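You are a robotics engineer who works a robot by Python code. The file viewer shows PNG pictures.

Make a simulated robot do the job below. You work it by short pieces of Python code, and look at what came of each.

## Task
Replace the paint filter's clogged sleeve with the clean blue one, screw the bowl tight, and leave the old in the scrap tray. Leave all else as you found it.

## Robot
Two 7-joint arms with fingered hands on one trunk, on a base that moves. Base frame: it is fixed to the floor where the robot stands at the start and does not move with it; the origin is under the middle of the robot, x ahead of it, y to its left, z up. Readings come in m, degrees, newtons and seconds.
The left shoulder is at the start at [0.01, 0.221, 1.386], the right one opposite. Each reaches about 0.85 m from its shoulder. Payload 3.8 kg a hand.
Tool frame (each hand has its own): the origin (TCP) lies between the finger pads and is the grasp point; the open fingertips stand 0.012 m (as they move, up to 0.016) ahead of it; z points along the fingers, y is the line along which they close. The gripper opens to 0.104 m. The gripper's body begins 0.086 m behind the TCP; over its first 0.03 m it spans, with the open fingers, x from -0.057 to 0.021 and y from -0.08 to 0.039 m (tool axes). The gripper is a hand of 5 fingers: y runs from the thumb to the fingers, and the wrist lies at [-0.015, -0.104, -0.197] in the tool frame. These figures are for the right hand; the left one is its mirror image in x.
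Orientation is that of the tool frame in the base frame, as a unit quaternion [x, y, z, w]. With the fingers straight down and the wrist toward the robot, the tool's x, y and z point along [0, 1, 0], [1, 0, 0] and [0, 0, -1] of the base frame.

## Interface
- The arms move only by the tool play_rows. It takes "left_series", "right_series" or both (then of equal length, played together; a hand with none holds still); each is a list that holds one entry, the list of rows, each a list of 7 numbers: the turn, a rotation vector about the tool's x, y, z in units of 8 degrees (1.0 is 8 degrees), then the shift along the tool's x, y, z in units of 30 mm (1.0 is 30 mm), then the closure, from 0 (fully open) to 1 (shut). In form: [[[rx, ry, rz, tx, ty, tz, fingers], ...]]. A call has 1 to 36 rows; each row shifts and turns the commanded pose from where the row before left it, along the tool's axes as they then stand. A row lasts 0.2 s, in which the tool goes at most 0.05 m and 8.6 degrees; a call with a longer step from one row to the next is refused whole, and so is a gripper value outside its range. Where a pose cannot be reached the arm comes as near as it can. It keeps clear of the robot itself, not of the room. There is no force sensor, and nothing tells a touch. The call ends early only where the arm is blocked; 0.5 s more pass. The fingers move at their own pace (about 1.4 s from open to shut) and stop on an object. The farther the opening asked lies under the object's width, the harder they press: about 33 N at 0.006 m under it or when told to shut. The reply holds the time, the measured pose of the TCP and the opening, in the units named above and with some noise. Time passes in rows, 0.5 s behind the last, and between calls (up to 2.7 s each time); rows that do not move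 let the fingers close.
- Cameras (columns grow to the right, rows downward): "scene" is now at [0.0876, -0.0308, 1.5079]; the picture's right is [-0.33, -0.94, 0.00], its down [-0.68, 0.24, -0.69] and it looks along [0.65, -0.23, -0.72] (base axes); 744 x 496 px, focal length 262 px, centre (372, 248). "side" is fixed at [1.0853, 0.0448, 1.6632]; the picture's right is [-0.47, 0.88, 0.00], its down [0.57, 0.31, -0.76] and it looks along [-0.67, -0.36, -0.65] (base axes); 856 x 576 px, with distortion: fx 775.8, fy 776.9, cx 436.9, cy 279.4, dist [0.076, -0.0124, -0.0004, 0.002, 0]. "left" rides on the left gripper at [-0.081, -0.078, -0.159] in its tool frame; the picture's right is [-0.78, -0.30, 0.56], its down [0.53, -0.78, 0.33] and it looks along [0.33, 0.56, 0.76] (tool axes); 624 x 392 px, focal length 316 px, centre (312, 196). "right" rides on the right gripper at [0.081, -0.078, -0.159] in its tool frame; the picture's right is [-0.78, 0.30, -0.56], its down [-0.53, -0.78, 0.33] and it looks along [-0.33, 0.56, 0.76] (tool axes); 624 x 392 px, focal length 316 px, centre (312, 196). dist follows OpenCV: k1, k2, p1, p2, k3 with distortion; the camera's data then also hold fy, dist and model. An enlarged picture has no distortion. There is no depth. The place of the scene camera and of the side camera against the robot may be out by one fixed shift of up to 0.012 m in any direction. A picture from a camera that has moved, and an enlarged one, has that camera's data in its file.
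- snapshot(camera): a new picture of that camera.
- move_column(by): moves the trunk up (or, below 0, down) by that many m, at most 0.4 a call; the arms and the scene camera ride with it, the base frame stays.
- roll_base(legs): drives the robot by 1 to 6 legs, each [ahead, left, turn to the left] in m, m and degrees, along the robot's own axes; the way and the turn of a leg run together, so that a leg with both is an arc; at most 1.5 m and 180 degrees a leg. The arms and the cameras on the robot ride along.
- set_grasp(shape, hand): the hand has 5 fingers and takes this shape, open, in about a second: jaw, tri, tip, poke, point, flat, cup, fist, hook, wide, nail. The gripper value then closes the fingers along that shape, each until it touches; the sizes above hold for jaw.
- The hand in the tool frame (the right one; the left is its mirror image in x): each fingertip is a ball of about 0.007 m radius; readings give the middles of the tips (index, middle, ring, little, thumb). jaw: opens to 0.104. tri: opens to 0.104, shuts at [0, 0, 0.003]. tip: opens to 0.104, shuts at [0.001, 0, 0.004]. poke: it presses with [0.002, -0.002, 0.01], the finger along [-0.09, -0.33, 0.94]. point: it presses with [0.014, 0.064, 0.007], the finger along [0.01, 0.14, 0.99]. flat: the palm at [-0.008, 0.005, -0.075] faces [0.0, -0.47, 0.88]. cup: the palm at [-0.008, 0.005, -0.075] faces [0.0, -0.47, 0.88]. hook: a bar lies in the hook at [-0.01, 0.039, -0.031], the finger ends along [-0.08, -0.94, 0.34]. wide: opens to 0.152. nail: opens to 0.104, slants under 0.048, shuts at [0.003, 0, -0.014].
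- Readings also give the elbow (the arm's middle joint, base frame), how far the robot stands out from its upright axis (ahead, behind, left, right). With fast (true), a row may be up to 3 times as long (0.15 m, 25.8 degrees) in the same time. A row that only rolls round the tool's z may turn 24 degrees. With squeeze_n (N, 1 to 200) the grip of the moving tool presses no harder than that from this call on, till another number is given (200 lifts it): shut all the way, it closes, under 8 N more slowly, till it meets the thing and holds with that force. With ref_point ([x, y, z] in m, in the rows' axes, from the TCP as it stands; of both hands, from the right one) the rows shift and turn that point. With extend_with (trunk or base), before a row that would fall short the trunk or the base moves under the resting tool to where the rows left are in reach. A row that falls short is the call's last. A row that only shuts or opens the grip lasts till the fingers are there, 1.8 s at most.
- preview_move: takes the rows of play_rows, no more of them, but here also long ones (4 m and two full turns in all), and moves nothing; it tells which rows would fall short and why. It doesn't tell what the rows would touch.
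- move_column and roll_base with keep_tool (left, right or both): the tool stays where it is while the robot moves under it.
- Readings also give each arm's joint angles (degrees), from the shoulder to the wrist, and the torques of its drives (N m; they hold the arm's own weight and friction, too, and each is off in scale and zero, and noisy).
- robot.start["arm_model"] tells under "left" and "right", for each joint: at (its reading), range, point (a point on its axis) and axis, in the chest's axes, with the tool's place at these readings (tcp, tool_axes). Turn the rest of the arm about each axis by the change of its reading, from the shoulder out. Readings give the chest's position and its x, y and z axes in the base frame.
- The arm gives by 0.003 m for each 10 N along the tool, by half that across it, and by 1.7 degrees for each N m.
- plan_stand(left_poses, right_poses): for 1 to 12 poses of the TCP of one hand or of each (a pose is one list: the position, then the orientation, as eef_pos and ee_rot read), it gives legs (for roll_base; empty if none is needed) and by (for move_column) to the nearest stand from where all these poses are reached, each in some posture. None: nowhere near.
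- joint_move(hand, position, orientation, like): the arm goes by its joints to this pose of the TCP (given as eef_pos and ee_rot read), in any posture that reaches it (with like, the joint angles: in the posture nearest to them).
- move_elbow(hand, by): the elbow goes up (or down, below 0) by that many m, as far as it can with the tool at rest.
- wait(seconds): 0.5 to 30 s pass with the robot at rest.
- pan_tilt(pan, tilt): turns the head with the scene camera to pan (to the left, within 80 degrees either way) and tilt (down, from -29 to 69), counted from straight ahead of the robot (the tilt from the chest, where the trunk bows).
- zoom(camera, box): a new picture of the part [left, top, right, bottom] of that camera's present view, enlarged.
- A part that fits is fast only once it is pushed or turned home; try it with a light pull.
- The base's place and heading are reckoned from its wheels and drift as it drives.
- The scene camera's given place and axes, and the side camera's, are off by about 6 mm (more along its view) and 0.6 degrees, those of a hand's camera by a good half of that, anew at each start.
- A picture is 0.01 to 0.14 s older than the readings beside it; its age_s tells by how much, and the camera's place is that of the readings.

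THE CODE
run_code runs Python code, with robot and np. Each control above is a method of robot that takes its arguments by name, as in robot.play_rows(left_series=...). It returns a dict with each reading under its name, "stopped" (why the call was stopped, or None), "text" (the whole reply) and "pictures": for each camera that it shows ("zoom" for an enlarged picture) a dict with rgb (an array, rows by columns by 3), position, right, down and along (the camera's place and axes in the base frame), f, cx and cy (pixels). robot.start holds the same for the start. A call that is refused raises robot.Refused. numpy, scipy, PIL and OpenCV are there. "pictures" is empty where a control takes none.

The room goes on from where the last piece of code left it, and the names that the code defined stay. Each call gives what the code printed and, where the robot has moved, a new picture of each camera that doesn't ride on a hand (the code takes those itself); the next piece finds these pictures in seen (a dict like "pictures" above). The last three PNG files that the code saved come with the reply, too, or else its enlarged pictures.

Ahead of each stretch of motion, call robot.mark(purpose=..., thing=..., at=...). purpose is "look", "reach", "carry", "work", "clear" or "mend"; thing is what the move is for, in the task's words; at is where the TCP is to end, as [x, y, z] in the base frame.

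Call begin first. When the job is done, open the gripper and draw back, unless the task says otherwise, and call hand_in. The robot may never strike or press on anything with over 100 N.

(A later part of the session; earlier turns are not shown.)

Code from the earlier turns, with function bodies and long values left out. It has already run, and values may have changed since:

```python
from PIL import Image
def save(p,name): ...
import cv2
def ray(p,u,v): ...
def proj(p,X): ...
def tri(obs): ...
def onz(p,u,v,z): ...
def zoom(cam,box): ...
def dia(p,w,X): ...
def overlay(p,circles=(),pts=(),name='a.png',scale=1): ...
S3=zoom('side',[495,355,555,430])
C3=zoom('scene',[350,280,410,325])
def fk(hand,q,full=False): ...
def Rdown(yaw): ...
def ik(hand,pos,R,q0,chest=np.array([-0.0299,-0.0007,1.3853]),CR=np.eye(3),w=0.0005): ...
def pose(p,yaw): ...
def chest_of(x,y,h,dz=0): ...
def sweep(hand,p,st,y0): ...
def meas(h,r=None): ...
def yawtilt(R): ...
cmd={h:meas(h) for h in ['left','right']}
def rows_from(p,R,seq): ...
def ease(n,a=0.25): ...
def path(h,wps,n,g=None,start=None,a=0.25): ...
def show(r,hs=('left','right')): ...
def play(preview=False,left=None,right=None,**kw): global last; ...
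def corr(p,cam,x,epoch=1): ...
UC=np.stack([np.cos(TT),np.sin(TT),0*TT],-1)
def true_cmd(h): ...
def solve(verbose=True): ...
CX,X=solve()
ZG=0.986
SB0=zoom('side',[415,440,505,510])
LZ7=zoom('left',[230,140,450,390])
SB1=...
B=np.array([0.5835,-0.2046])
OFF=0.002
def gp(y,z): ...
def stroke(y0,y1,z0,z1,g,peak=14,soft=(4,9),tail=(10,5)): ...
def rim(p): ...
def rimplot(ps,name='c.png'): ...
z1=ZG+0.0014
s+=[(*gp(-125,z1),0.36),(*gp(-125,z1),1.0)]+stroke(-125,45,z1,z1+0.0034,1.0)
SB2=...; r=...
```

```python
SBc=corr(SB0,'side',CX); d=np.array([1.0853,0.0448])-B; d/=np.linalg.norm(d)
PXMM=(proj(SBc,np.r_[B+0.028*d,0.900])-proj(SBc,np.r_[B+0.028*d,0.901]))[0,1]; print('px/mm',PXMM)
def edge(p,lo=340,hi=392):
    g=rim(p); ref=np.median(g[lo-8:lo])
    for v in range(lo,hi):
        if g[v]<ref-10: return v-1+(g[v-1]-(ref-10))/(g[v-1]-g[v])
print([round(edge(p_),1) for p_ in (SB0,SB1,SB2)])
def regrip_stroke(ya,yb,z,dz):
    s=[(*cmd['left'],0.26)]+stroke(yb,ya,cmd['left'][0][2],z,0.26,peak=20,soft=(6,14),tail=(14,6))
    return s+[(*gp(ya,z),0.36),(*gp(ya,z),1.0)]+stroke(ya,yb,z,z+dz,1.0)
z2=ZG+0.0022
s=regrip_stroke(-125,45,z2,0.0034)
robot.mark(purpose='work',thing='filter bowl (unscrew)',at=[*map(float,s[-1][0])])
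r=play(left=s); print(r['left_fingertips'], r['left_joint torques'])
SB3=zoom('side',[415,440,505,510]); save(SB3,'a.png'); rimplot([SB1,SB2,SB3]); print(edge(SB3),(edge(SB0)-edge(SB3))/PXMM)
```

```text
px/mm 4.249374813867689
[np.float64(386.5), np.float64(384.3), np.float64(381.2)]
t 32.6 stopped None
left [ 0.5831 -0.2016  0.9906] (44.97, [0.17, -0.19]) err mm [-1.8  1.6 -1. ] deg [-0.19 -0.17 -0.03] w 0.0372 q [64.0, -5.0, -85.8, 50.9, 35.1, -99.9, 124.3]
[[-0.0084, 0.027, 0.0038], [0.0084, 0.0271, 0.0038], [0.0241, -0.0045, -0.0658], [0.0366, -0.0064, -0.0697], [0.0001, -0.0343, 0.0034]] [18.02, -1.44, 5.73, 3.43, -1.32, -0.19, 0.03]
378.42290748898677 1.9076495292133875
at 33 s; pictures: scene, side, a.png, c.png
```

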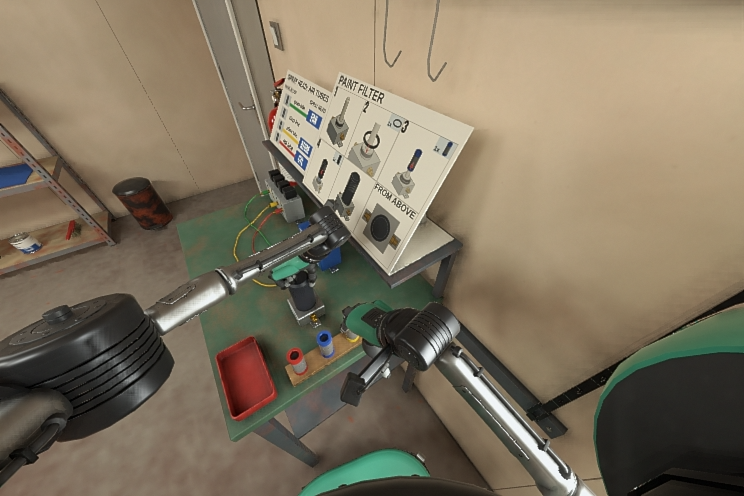

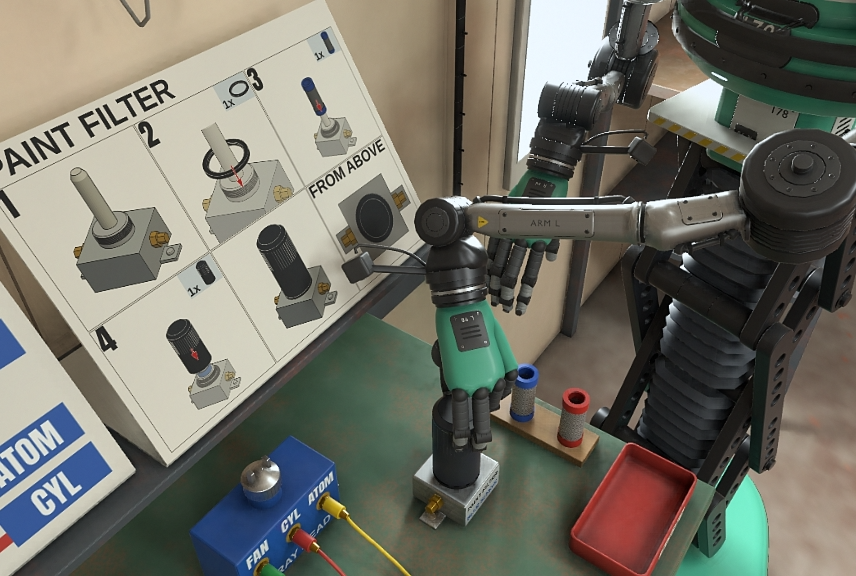

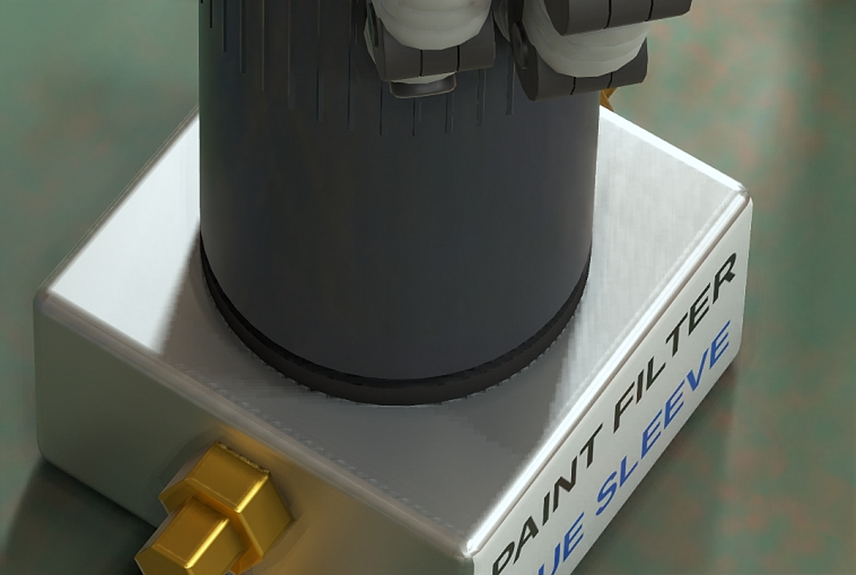

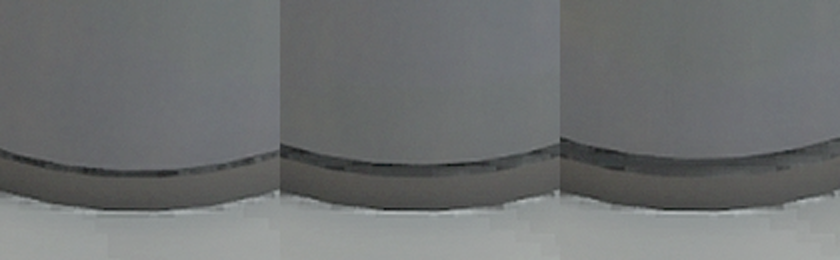

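```python
def regrip_stroke(ya,yb,z,dz,**kw):
    yc=yawtilt(cmd['left'][1])[0]
    s=[(*cmd['left'],0.26)]+stroke(yc,ya,cmd['left'][0][2],z,0.26,peak=20,soft=(6,14),tail=(14,6))
    return s+[(*gp(ya,z),0.36),(*gp(ya,z),1.0)]+stroke(ya,yb,z,z+dz,1.0,**kw)
s=regrip_stroke(-128,52,ZG+0.0019,0.003)
t=play(True,left=s)['text']
if 'every row is in reach' in t:
    robot.mark(purpose='work',thing='filter bowl (unscrew)',at=[*map(float,s[-1][0])])
    r=play(left=s); print(r['left_fingertips'], r['left_joint torques'])
    SB4=zoom('side',[415,440,505,510]); save(SB4,'a.png'); rimplot([SB2,SB3,SB4]); print(edge(SB4),(edge(SB0)-edge(SB4))/PXMM)
```

```text
every row is in reach
left fingertips at the last pose, as now bent (base frame): [[0.607, -0.187, 0.988], [0.594, -0.176, 0.988], [0.561, -0.191, 1.058], [0.551, -0.184, 1.062], [0.563, -0.229, 0.989]]
t 41.5 stopped None
left [ 0.5858 -0.2012  0.9909] (51.72, [0.44, 0.21]) err mm [1.1 1.8 0. ] deg [ 0.21 -0.44 -0.28] w 0.0364 q [64.9, -8.8, -85.2, 43.8, 36.8, -101.1, 127.6]
[[-0.0098, 0.0264, 0.004], [0.0098, 0.0255, 0.0038], [0.0249, -0.0035, -0.0653], [0.0366, -0.0064, -0.0697], [0.0001, -0.035, 0.0034]] [17.89, -2.42, 5.6, 4.4, -0.59, -1.16, -0.14]
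375.35333333333335 2.6300085326215976
at 42 s; pictures: scene, side, a.png, c.png
```

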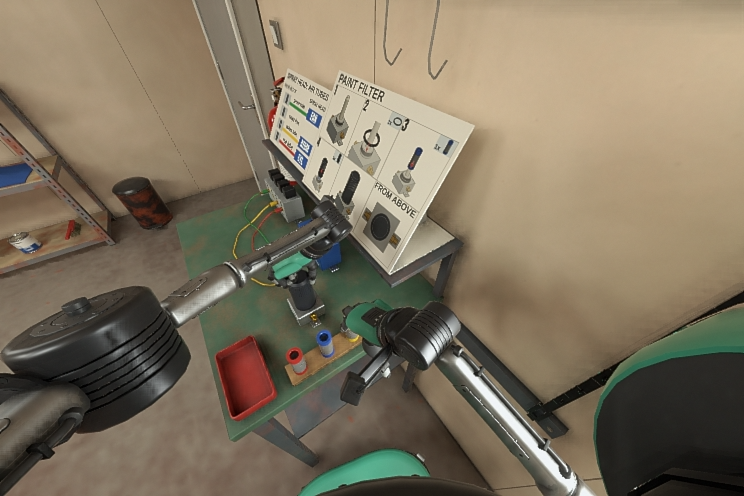

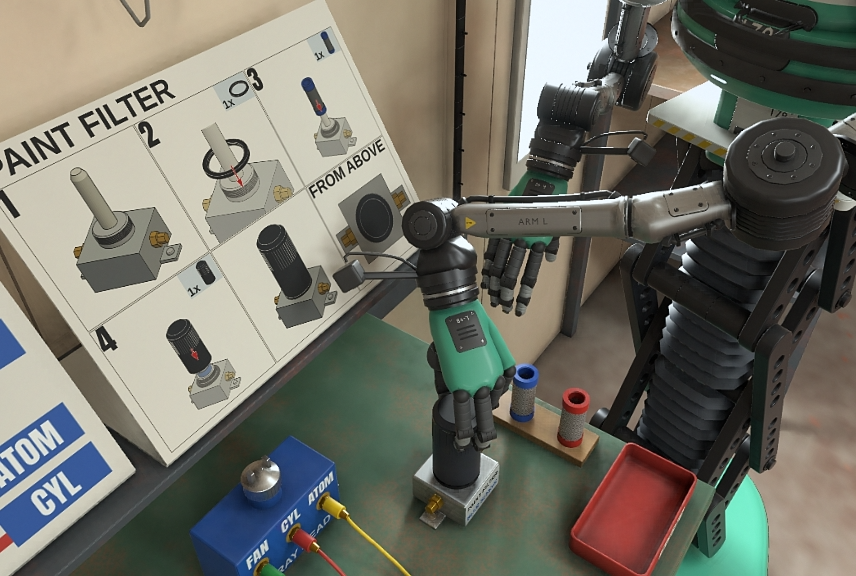

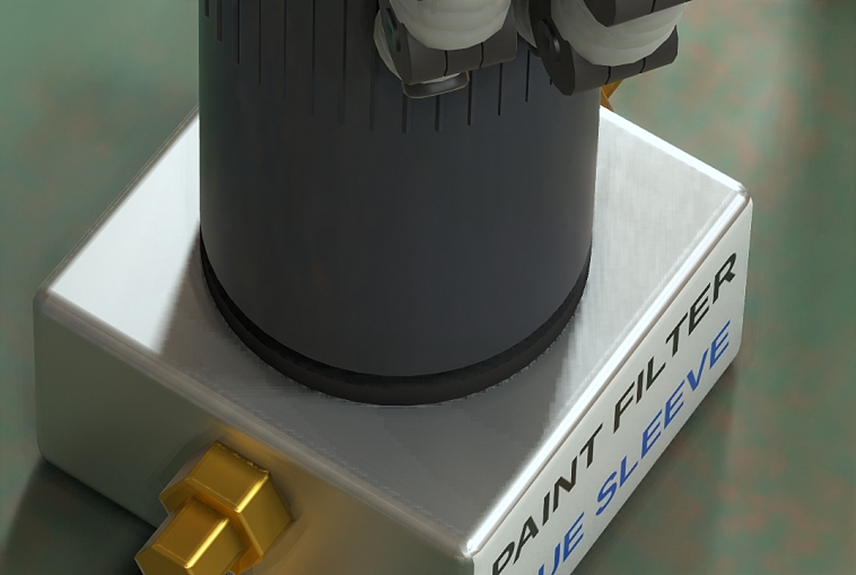

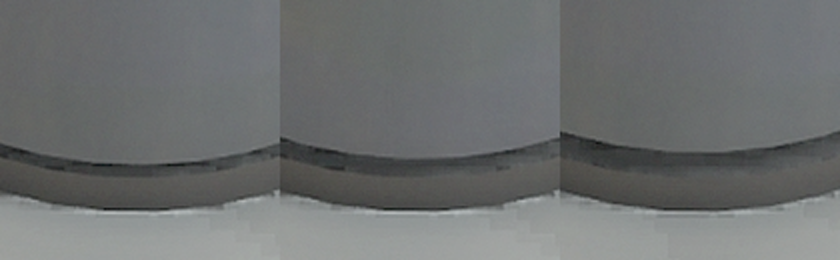

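```python
SBs=[SB0,SB1,SB2,SB3,SB4]
def rise(p): return (edge(SB0)-edge(p))/PXMM
for k in range(2):
    h0=rise(SBs[-1])
    s=regrip_stroke(-128,50,ZG+h0/1000,0.003)
    robot.mark(purpose='work',thing='filter bowl (unscrew)',at=[*map(float,s[-1][0])])
    r=play(left=s); print(r['left_fingertips'], r['left_joint torques'])
    SBs.append(zoom('side',[415,440,505,510])); h=rise(SBs[-1]); print('rise',h,h-h0)
    if r['stopped'] or not(0.5<h-h0<0.95): break
save(SBs[-1],'a.png'); rimplot(SBs[-3:])
```

```text
t 50.6 stopped None
left [ 0.5847 -0.2016  0.9906] (50.12, [0.08, 0.22]) err mm [-0.1  1.5 -1. ] deg [ 0.22 -0.08  0.12] w 0.036 q [64.5, -7.9, -85.1, 45.7, 36.2, -101.1, 126.7]
[[-0.0091, 0.027, 0.0038], [0.0076, 0.0269, 0.0039], [0.0252, -0.0055, -0.0645], [0.0373, -0.0049, -0.0705], [-0.0023, -0.0332, 0.0028]] [18.01, -2.53, 5.75, 4.16, -0.67, -1.45, -0.09]
rise 3.4026986222704774 0.7726900896488798
t 59.3 stopped None
left [ 0.5847 -0.2021  0.991 ] (49.87, [0.07, -0.15]) err mm [-0.1  1.  -1.4] deg [-0.15 -0.07 -0.13] w 0.0385 q [64.8, -7.7, -85.8, 45.8, 37.1, -100.6, 126.8]
[[-0.0085, 0.0283, 0.0042], [0.0081, 0.0278, 0.0028], [0.0252, -0.0055, -0.0645], [0.0362, -0.0055, -0.0712], [-0.0005, -0.0339, 0.0019]] [17.84, -2.26, 6.14, 4.32, -1.02, -0.8, -0.04]
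rise 4.197855108173599 0.7951564859031213
at 59 s; pictures: scene, side, a.png, c.png
```

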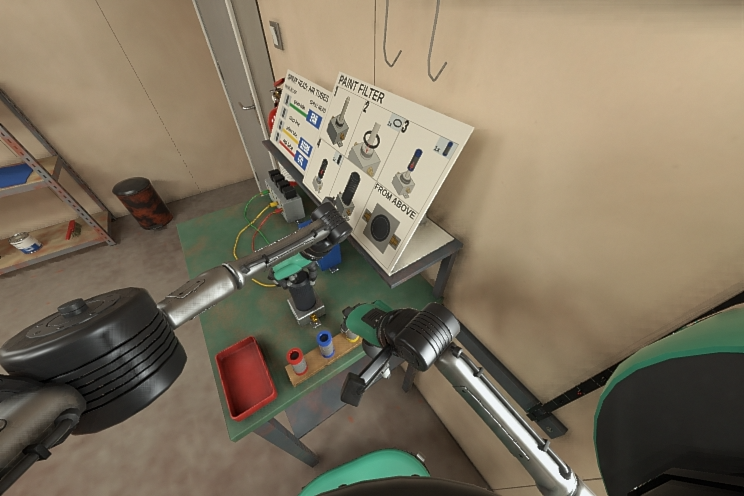

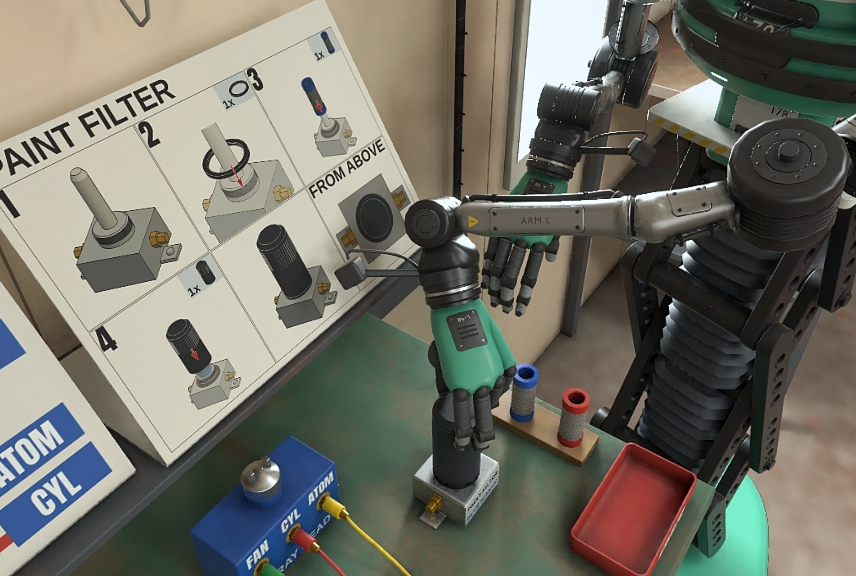

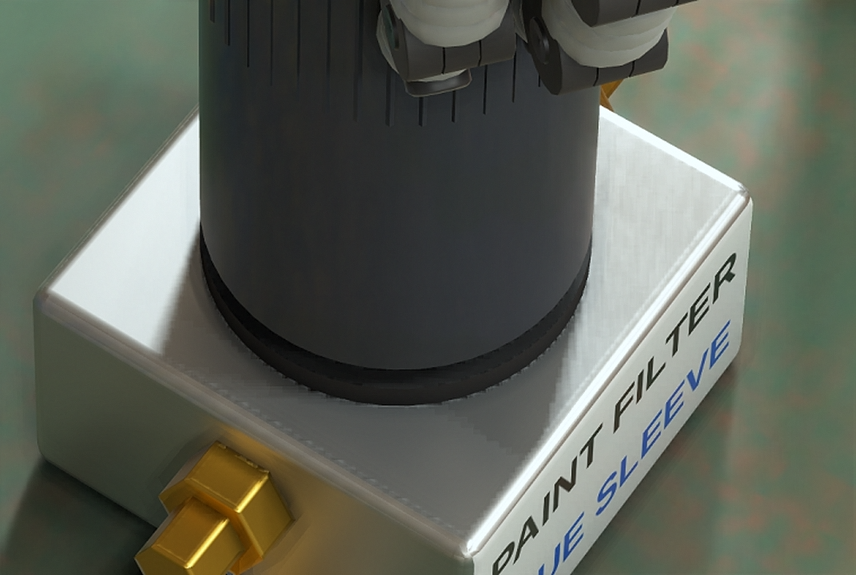

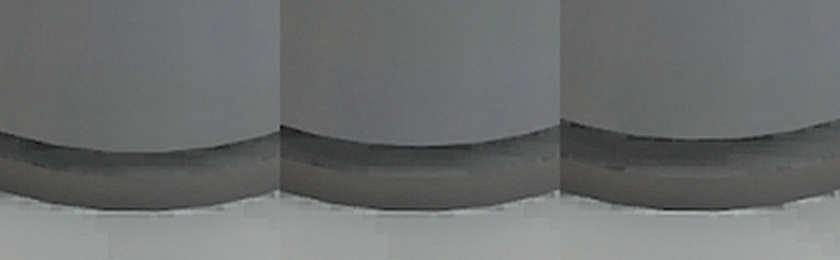

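```python
for k in range(3):
    h0=rise(SBs[-1])
    s=regrip_stroke(-128,50,ZG+h0/1000,0.003)
    robot.mark(purpose='work',thing='filter bowl (unscrew)',at=[*map(float,s[-1][0])])
    r=play(left=s); print(r['left_fingertips'], r['left_joint torques'])
    SBs.append(zoom('side',[415,440,505,510])); h=rise(SBs[-1]); print('rise',h,h-h0)
    if r['stopped'] or not(0.55<h-h0<0.92): break
save(SBs[-1],'a.png'); rimplot(SBs[-3:])
```

```text
t 68.0 stopped None
left [ 0.5833 -0.2027  0.9919] (50.38, [-0.07, 0.15]) err mm [-1.5  0.4 -1.3] deg [0.15 0.07 0.38] w 0.0391 q [64.0, -8.3, -83.6, 45.2, 34.9, -101.4, 126.3]
[[-0.0085, 0.0301, 0.0043], [0.0081, 0.03, 0.0032], [0.0245, -0.0042, -0.0648], [0.0362, -0.0055, -0.0712], [-0.0024, -0.0312, 0.0036]] [16.38, 1.45, 4.38, 1.72, -1.33, -2.09, -0.09]
rise 4.91073438305652 0.7128792748829218
t 77.0 stopped None
left [ 0.5851 -0.2016  0.9924] (50.48, [0.18, -0.19]) err mm [ 0.3  1.5 -1.5] deg [-0.19 -0.18  0.48] w 0.0361 q [65.1, -7.5, -85.7, 46.4, 37.3, -101.2, 127.5]
[[-0.0102, 0.027, 0.0038], [0.0072, 0.0281, 0.0046], [0.0242, -0.0044, -0.0646], [0.0372, -0.0054, -0.0697], [0.0004, -0.0326, 0.003]] [15.77, -0.76, 4.97, 3.38, -0.18, -2.38, -0.34]
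rise 5.680382636726009 0.7696482536694882
t 85.9 stopped None
left [ 0.5827 -0.201   0.9935] (50.48, [0.15, 0.07]) err mm [-2.1  2.1 -1.2] deg [ 0.07 -0.15  0.48] w 0.036 q [64.5, -7.7, -84.7, 46.2, 36.1, -101.6, 127.1]
[[-0.0083, 0.0269, 0.0039], [0.0104, 0.0283, 0.0039], [0.025, -0.0041, -0.0655], [0.0373, -0.0062, -0.0715], [0.0001, -0.0341, 0.0029]] [16.2, -1.42, 4.86, 3.54, -0.71, -0.82, -0.18]
rise 8.285525892798697 2.6051432560726884
at 86 s; pictures: scene, side, a.png, c.png
```

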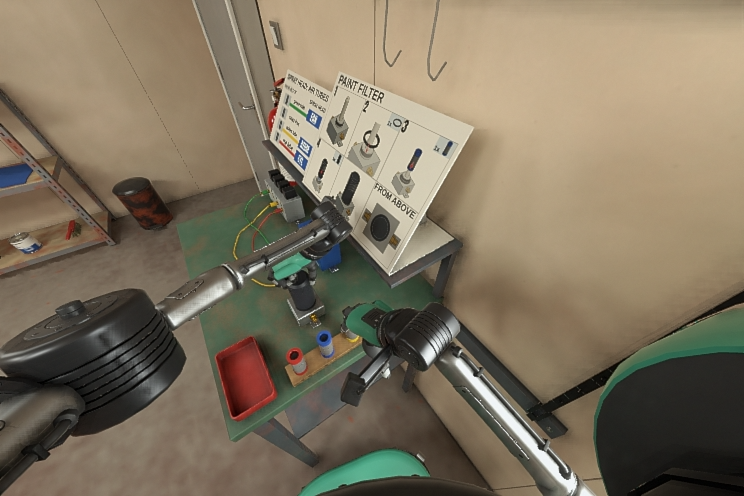

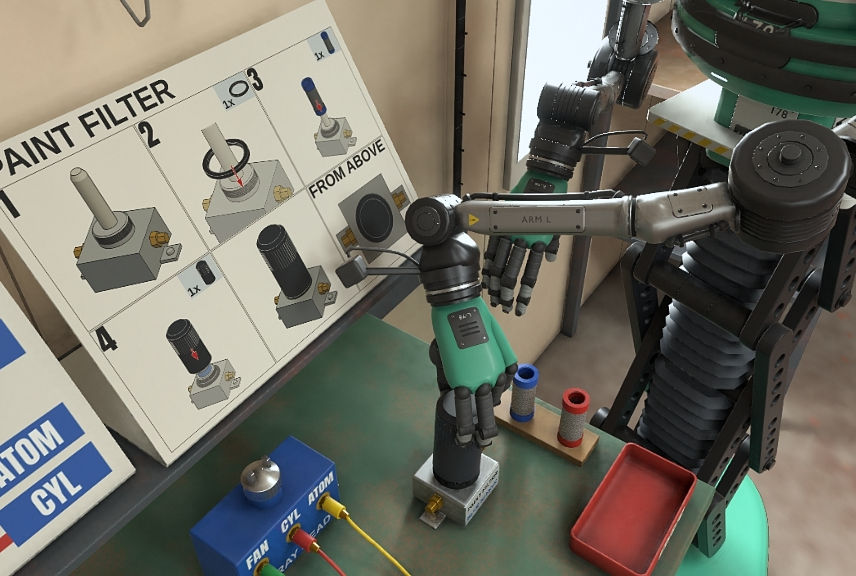

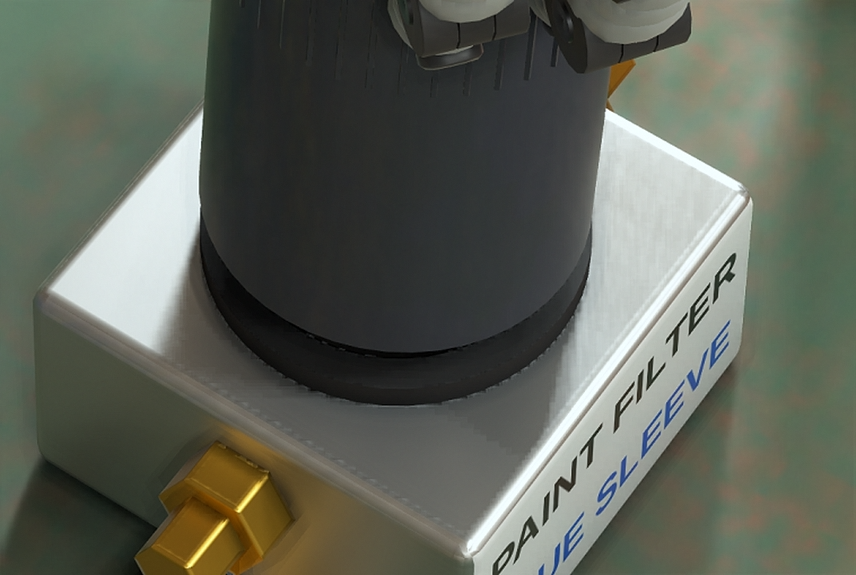

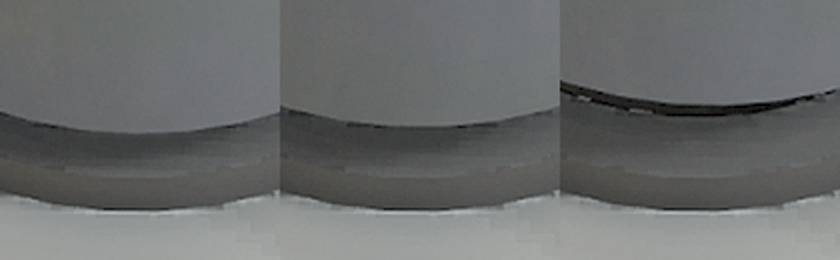

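```python
LZb=zoom('left',[230,140,450,390]); SZb=zoom('side',[390,360,540,520]); free_meas=meas('left'); free_cmd=cmd['left']
z0=cmd['left'][0][2]
zs=[0.003,0.008,0.015,0.024,0.035,0.048,0.062,0.076,0.090,0.102,0.111,0.116]
ys=[50,50,50,48,44,38,31,24,17,10,4,0]
s=[(*gp(y,z0+d),1.0) for d,y in zip(zs,ys)]
t=play(True,left=s)['text']
if 'every row is in reach' in t:
    robot.mark(purpose='carry',thing='filter bowl (lift it off)',at=[*map(float,s[-1][0])])
    r=play(left=s); print(r['left_fingertips'], r['left_joint torques'])
    SU=zoom('side',[380,290,560,530]); save(SU,'a.png')
    RU=zoom('right',[230,0,450,160]); save(RU,'b.png')
    LU=zoom('left',[230,140,470,390]); save(LU,'c.png')
```

```text
every row is in reach
left fingertips at the last pose, as now bent (base frame): [[0.61, -0.21, 1.106], [0.612, -0.192, 1.106], [0.58, -0.178, 1.175], [0.578, -0.166, 1.181], [0.55, -0.203, 1.107]]
t 88.7 stopped None
left [ 0.584  -0.2021  1.1099] (0.32, [0.24, 0.08]) err mm [-1.5  2.5 -0.8] deg [ 0.08 -0.24  0.32] w 0.036 q [78.5, 17.0, -89.1, 89.2, 41.9, -90.5, 94.9]
[[-0.0083, 0.0269, 0.0039], [0.0104, 0.0283, 0.0039], [0.025, -0.0041, -0.0655], [0.0373, -0.0062, -0.0715], [0.001, -0.0338, 0.0036]] [16.31, 1.47, 9.04, 2.03, -1.11, -0.25, -0.03]
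at 89 s; pictures: scene, side, a.png, b.png, c.png
```

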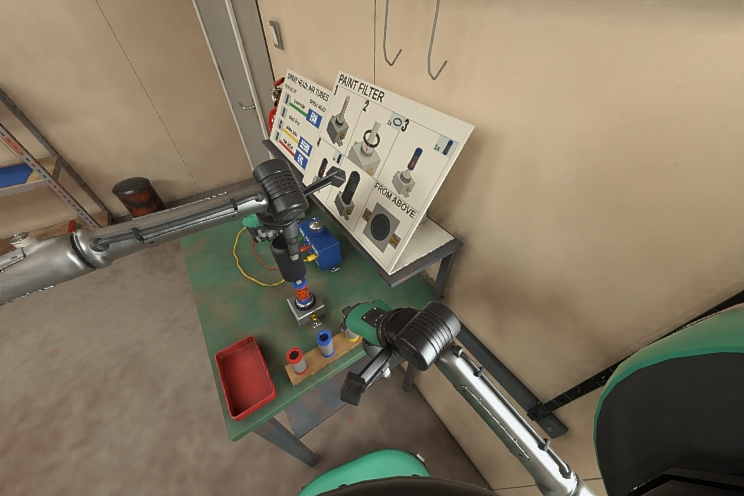

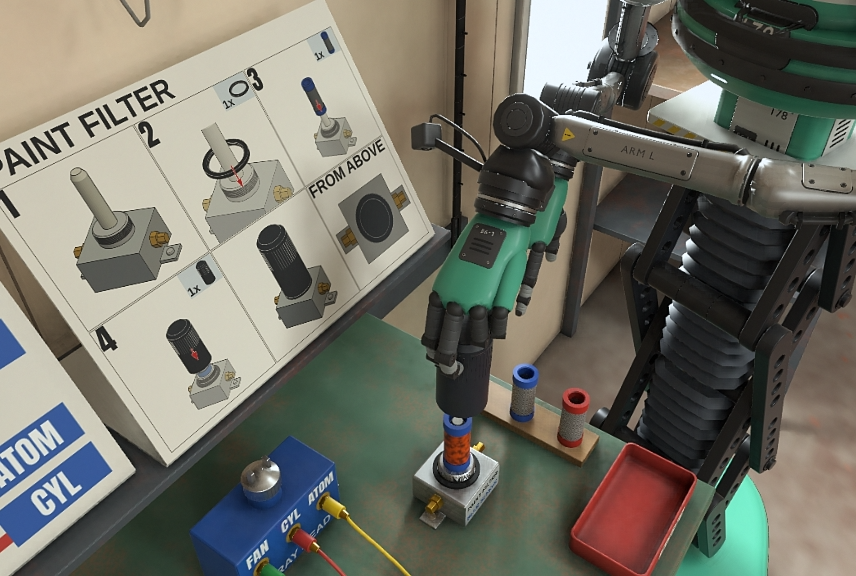

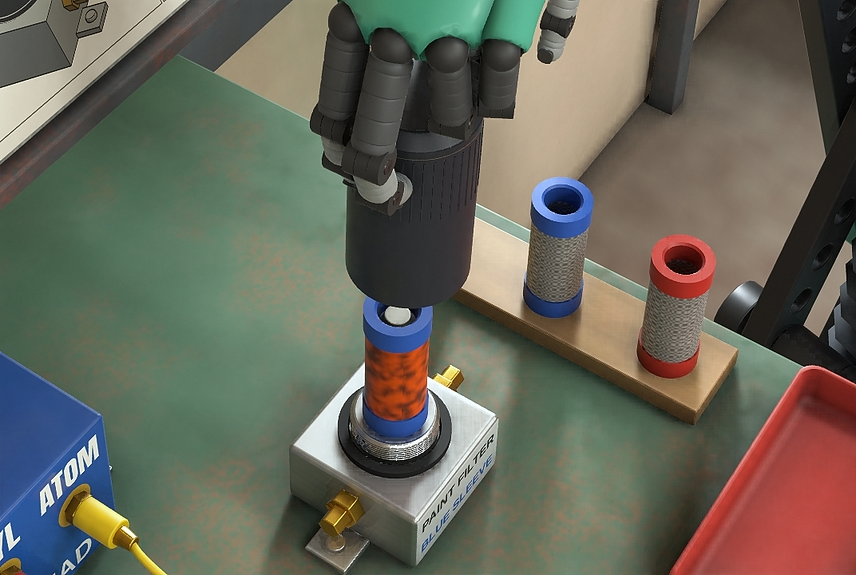

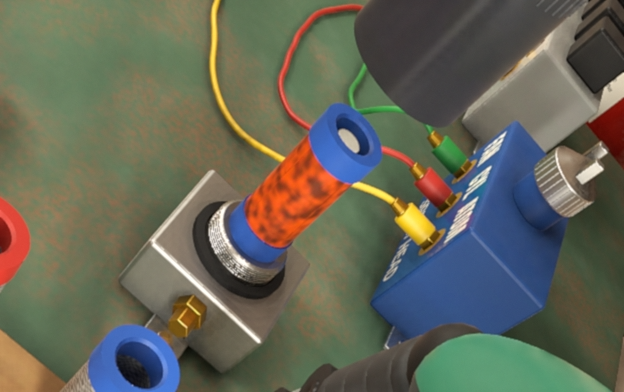

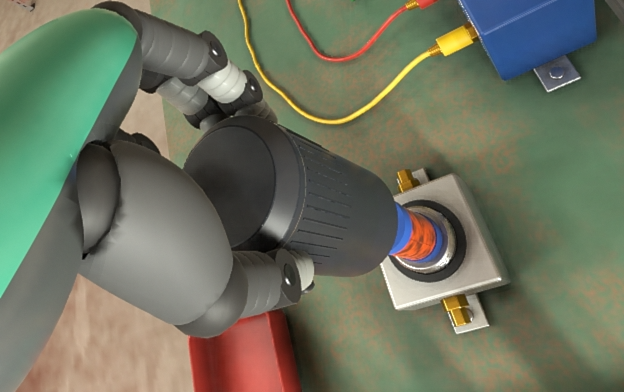

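```python
SUc=corr(SU,'side',CX); RUc=corr(RU,'right',CX)
old,e=tri([(SUc,398,316),(RUc,349,140)]); print('old top',old,e)
print('spigot top',tri([(SUc,397,316),(RUc,348,141)]))
ST=zoom('side',[550,430,720,576]); CT=zoom('scene',[200,325,300,430]); save(ST,'a.png'); save(CT,'b.png')
overlay(SUc,circles=[(old,0.0158),([*B,0.900],0.028),([*B,0.910],0.0158)],name='c.png')
cmd['right']=true_cmd('right')[0],cmd['right'][1]; print(cmd['right'][0],yawtilt(cmd['right'][1]),meas('right')[0])
```

```text
old top [ 0.58312177 -0.20473585  0.98665186] [0.0002, 0.0002]
spigot top (array([ 0.58304146, -0.20500188,  0.98614177]), [0.0001, 0.0001])
[ 0.34534592 -0.2145694   1.01098316] (0.49, [-0.08, -0.08]) [ 0.3454 -0.2147  1.0112]
at 89 s; pictures: scene, side, a.png, b.png, c.png
```

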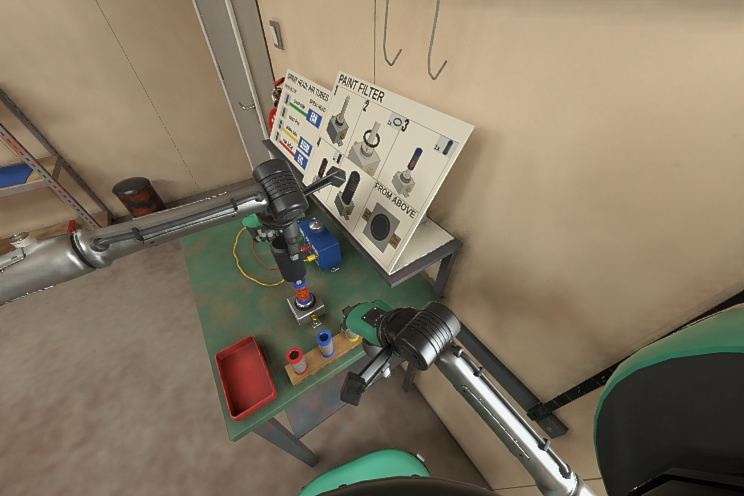

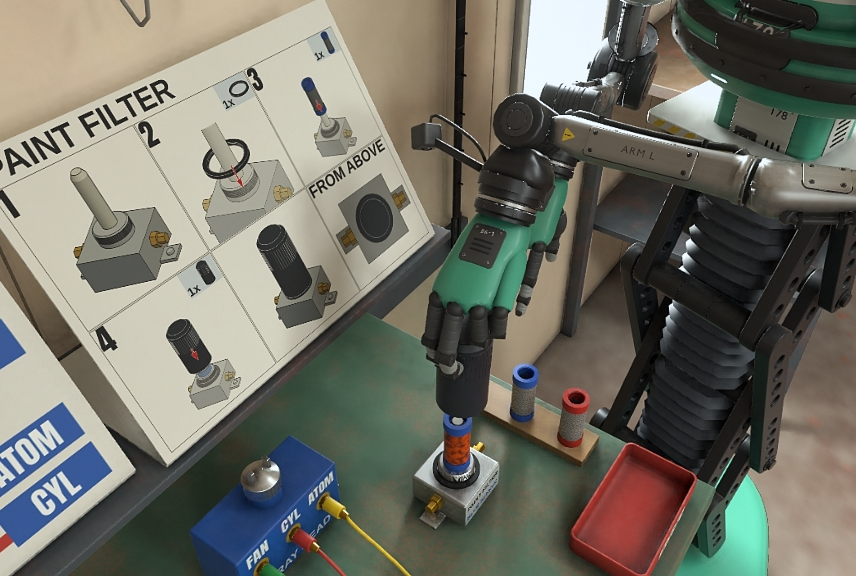

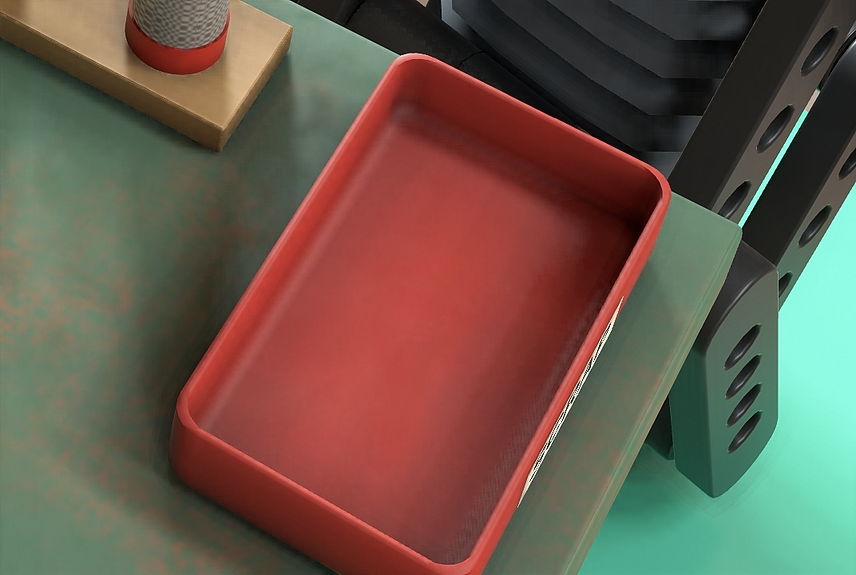

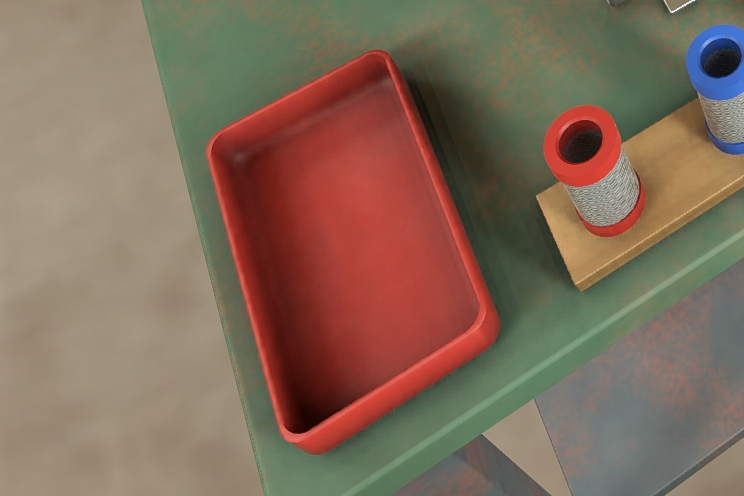

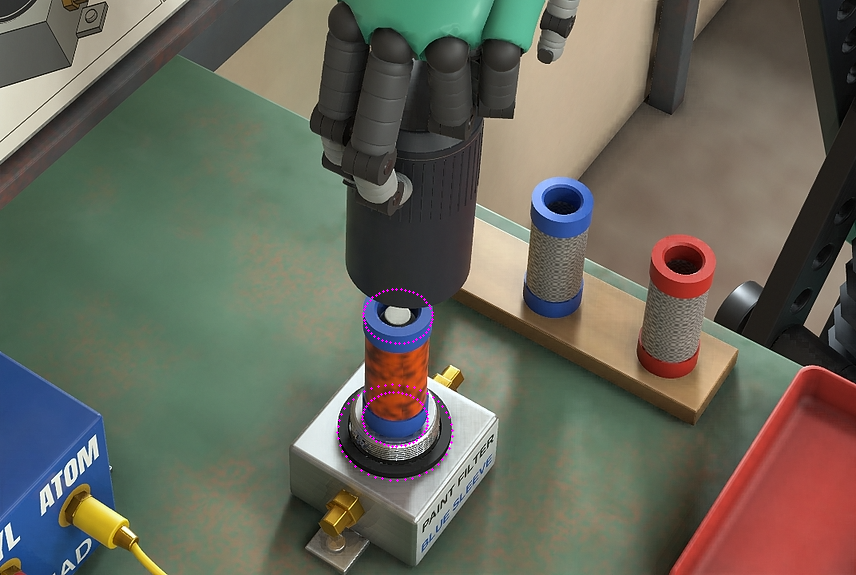

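```python
STc=corr(ST,'side',CX); CTc=corr(CT,'scene',CX)
cs=[tri([(STc,*a),(CTc,*b)]) for a,b in [((403,59),(488,317)),((665,178),(290,436)),((466,571),(212,144)),((181,415),(382,54))]]
for c in cs: print(c)
TR=np.mean([c[0] for c in cs],0); print('tray',TR)
print('board bottom',tri([(STc,219,151),(CTc,582,291)]),'board top',tri([(STc,222,131),(CTc,537,197)]))
S3c=corr(S3,'side',CX); C3c=corr(C3,'scene',CX,0)
for z in (0.868,0.871,0.874): print(z,proj(S3c,np.r_[X['blue'][:2],z]+0.0158*UC)[:,1].max(),'obs 515',proj(C3c,np.r_[X['blue'][:2],z]+0.0158*UC)[:,1].max(),'obs 400')
SO=zoom('side',[420,405,500,495]); SOc=corr(SO,'side',CX); save(SO,'a.png')
overlay(SOc,circles=[(old,0.0158),([*old[:2],0.9107],0.0158),([*old[:2],0.915],0.0158,(0,255,0))],name='b.png')
RO=zoom('right',[285,30,395,135]); save(RO,'c.png')
```

```text
(array([ 0.43905188, -0.0417007 ,  0.88486266]), [0.0, 0.0])
(array([0.44884715, 0.0414921 , 0.89028077]), [0.0001, 0.0001])
(array([0.59792836, 0.02611571, 0.88714049]), [0.0007, 0.0007])
(array([ 0.58935072, -0.05719659,  0.88590171]), [0.0003, 0.0003])
tray [ 0.51879453 -0.00782237  0.88704641]
board bottom (array([ 0.44858036, -0.08420377,  0.81844414]), [0.006, 0.006]) board top (array([ 0.47976894, -0.0837043 ,  0.86924939]), [0.0004, 0.0004])
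0.868 527.107137736253 obs 515 407.503590895953 obs 400
0.871 515.6293985562322 obs 515 401.1730126398539 obs 400
0.874 504.10736375907663 obs 515 394.8034225651998 obs 400
at 89 s; pictures: a.png, b.png, c.png
```

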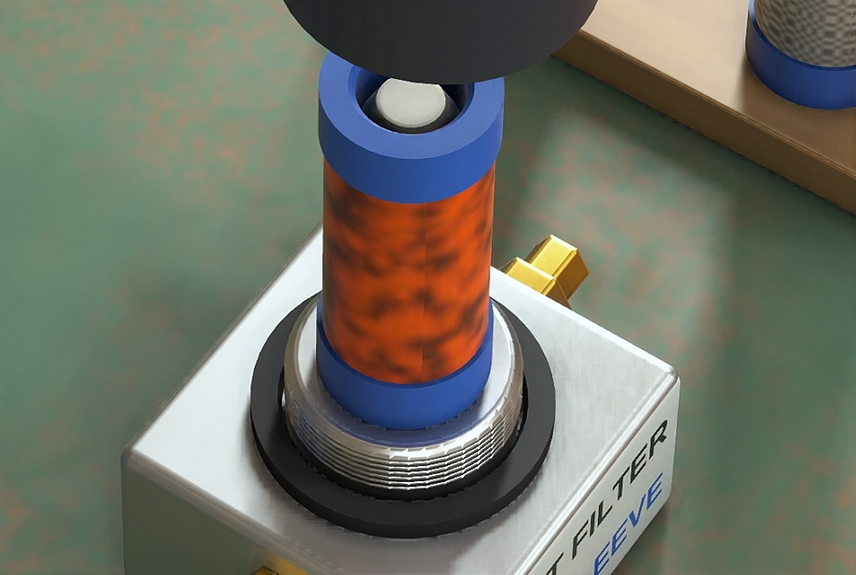

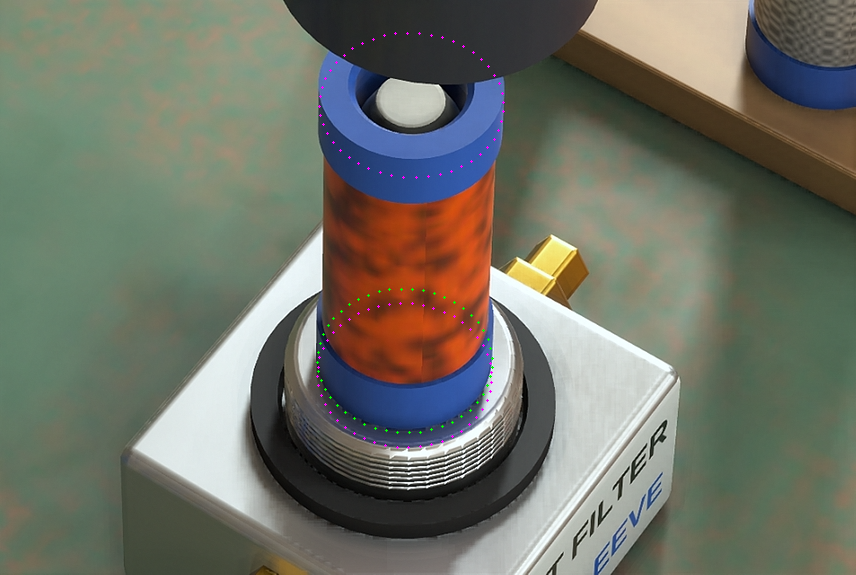

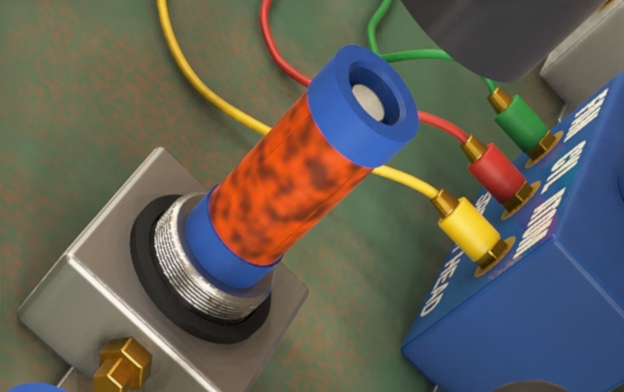

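```python
A=np.array([0.5832,-0.2047]); ZS=0.972; YR=10
robot.mark(purpose='reach',thing='clogged sleeve',at=[*map(float,A),ZS])
r=robot.set_grasp(shape='tri',hand='right'); last=r; print(r['right_fingertips'],r['right_eef_pos'],r['left_eef_pos'])
sL=path('left',[([0.66,0.10,1.115],-5)],11)
def rp(xy,z,y=YR,off=0.0015): return np.r_[xy,z]+off*Rdown(y)[:,1]
sR=[(*cmd['right'],0.0)]*3+path('right',[([0.47,-0.208,1.032],5,0.15),([0.572,-0.205,1.032],YR,0.33),(rp(A,1.012),YR,0.36),(rp(A,ZS),YR,0.36)],14)
for s_,h in ((sL,'left'),(sR,'right')): print(np.round(np.linalg.norm(np.array(rows_from(*cmd[h],s_))[:,3:6],axis=1)*30,0))
t=play(True,left=sL,right=sR)['text']
if 'every row is in reach' in t:
    r=play(left=sL,right=sR); print(r['right_fingertips'],r['right_joint torques'])
    RG=zoom('right',[150,120,400,392]); save(RG,'a.png')
    SG=zoom('side',[390,340,560,520]); save(SG,'b.png')
```

```text
[[0.009, 0.0578, 0.0035], [-0.0094, 0.0588, 0.0038], [-0.025, -0.0073, -0.0529], [-0.0366, -0.0095, -0.0576], [-0.0004, -0.0587, 0.0025]] [0.3453, -0.215, 1.0112] [0.5843, -0.2024, 1.1097]
[11. 24. 35. 35. 35. 35. 35. 35. 35. 24. 11.]
[ 0.  0.  0.  8. 15. 22. 26. 25. 25. 26. 28. 27. 22. 23. 21. 15.  8.]
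every row is in reach
left fingertips at the last pose, as now bent (base frame): [[0.682, 0.092, 1.111], [0.686, 0.11, 1.111], [0.655, 0.128, 1.18], [0.654, 0.14, 1.186], [0.623, 0.106, 1.112]]
right fingertips at the last pose, as now bent (base frame): [[0.64, -0.186, 0.969], [0.644, -0.204, 0.968], [0.582, -0.231, 1.025], [0.582, -0.242, 1.029], [0.526, -0.215, 0.97]]
t 93.7 stopped None
left [0.656  0.1036 1.1141] (-4.62, [-0.16, 0.01]) err mm [-4.   3.6 -0.9] deg [0.01 0.16 0.38] w 0.0365 q [74.7, 74.1, -85.9, 116.5, 46.9, -66.1, 69.4]
right [ 0.5835 -0.205   0.9695] (10.14, [0.01, -0.16]) err mm [-1.2 -0.6 -2.5] deg [-0.16 -0.01  0.14] w 0.0696 q [30.2, 11.8, -41.4, 82.2, 23.3, -61.5, 7.5]
[[0.0087, 0.0403, 0.0033], [-0.0089, 0.041, 0.0035], [-0.0238, -0.0064, -0.0558], [-0.0371, -0.0083, -0.0617], [-0.0009, -0.0424, 0.0031]] [12.98, -2.12, 3.78, 6.79, -0.08, 0.71, 0.03]
at 94 s; pictures: scene, side, a.png, b.png
```

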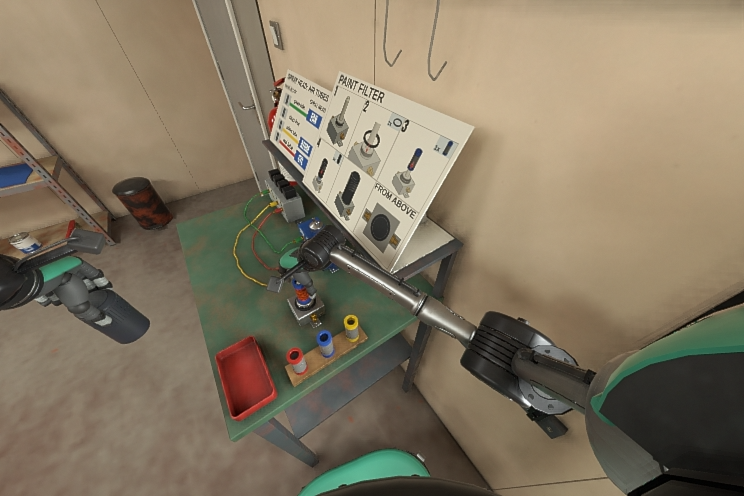

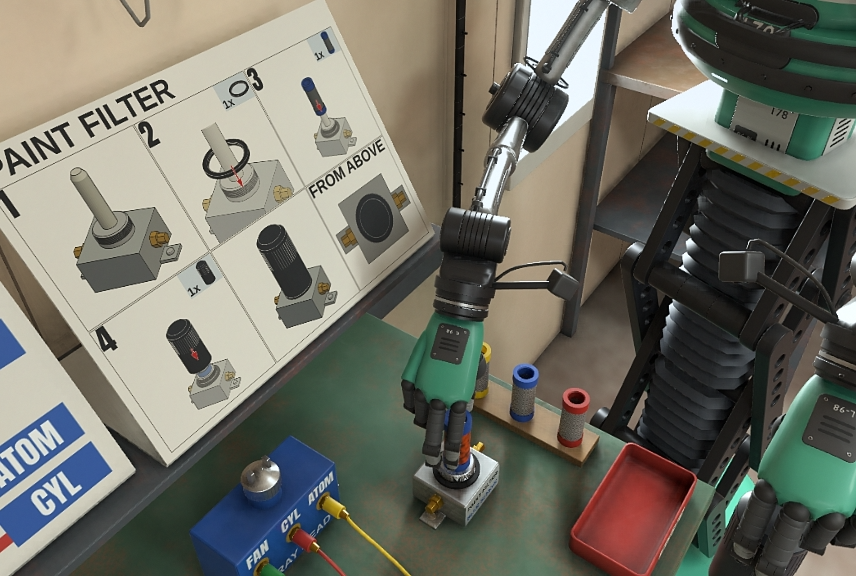

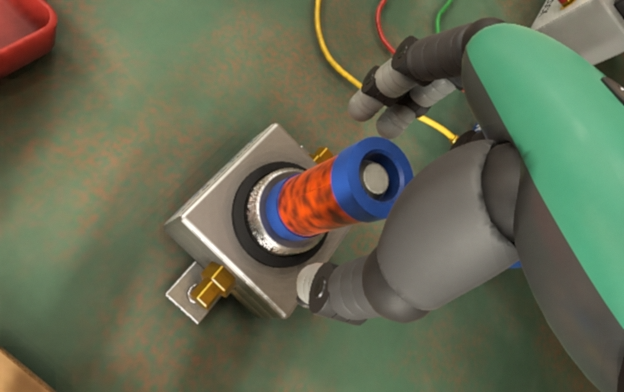

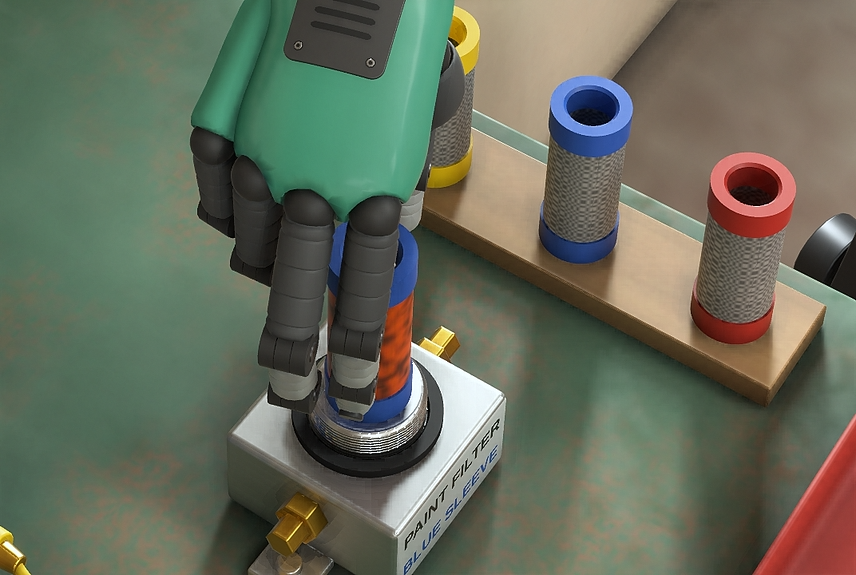

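```python
print(last['right_elbow'],last['left_elbow'])
robot.mark(purpose='reach',thing='clogged sleeve',at=[*map(float,cmd['right'][0])])
r=play(right=[(*cmd['right'],1.0)],squeeze_n=22); print(r['right_fingertips'],r['right_joint torques'])
def tipcentre(h,r=None):
    r=r or last; T=np.array(r[h+'_fingertips'])[[0,1,4],:2]
    A_=np.c_[2*T,np.ones(3)]; s=np.linalg.solve(A_,(T**2).sum(1)); c=s[:2]; rad=np.sqrt(s[2]+c@c)
    p,R=meas(h,r); return np.round(c,4),round(rad,4),np.round((p+R@np.r_[c,0])[:2],4)
print(tipcentre('right'))
RG2=zoom('right',[150,120,400,392]); save(RG2,'a.png')
SG2=zoom('side',[390,340,560,520]); save(SG2,'b.png')
```

```text
[0.1649, -0.3202, 1.1467] [0.3855, 0.4062, 1.3581]
t 96.2 stopped None
right [ 0.5835 -0.2056  0.9705] (10.14, [0.18, -0.15]) err mm [-1.2 -1.2 -1.5] deg [-0.15 -0.18  0.14] w 0.0161 q [30.2, 11.8, -41.3, 82.2, 23.3, -61.4, 7.5]
[[0.0083, 0.0149, 0.004], [-0.0075, 0.0127, 0.003], [-0.0245, -0.007, -0.0607], [-0.0362, -0.0086, -0.066], [-0.0002, -0.0198, 0.0027]] [12.18, -2.39, 3.01, 6.69, 0.41, 0.42, 0.04]
(array([ 0.0026, -0.0021]), np.float64(0.0179), array([ 0.581 , -0.2034]))
at 96 s; pictures: scene, side, a.png, b.png
```

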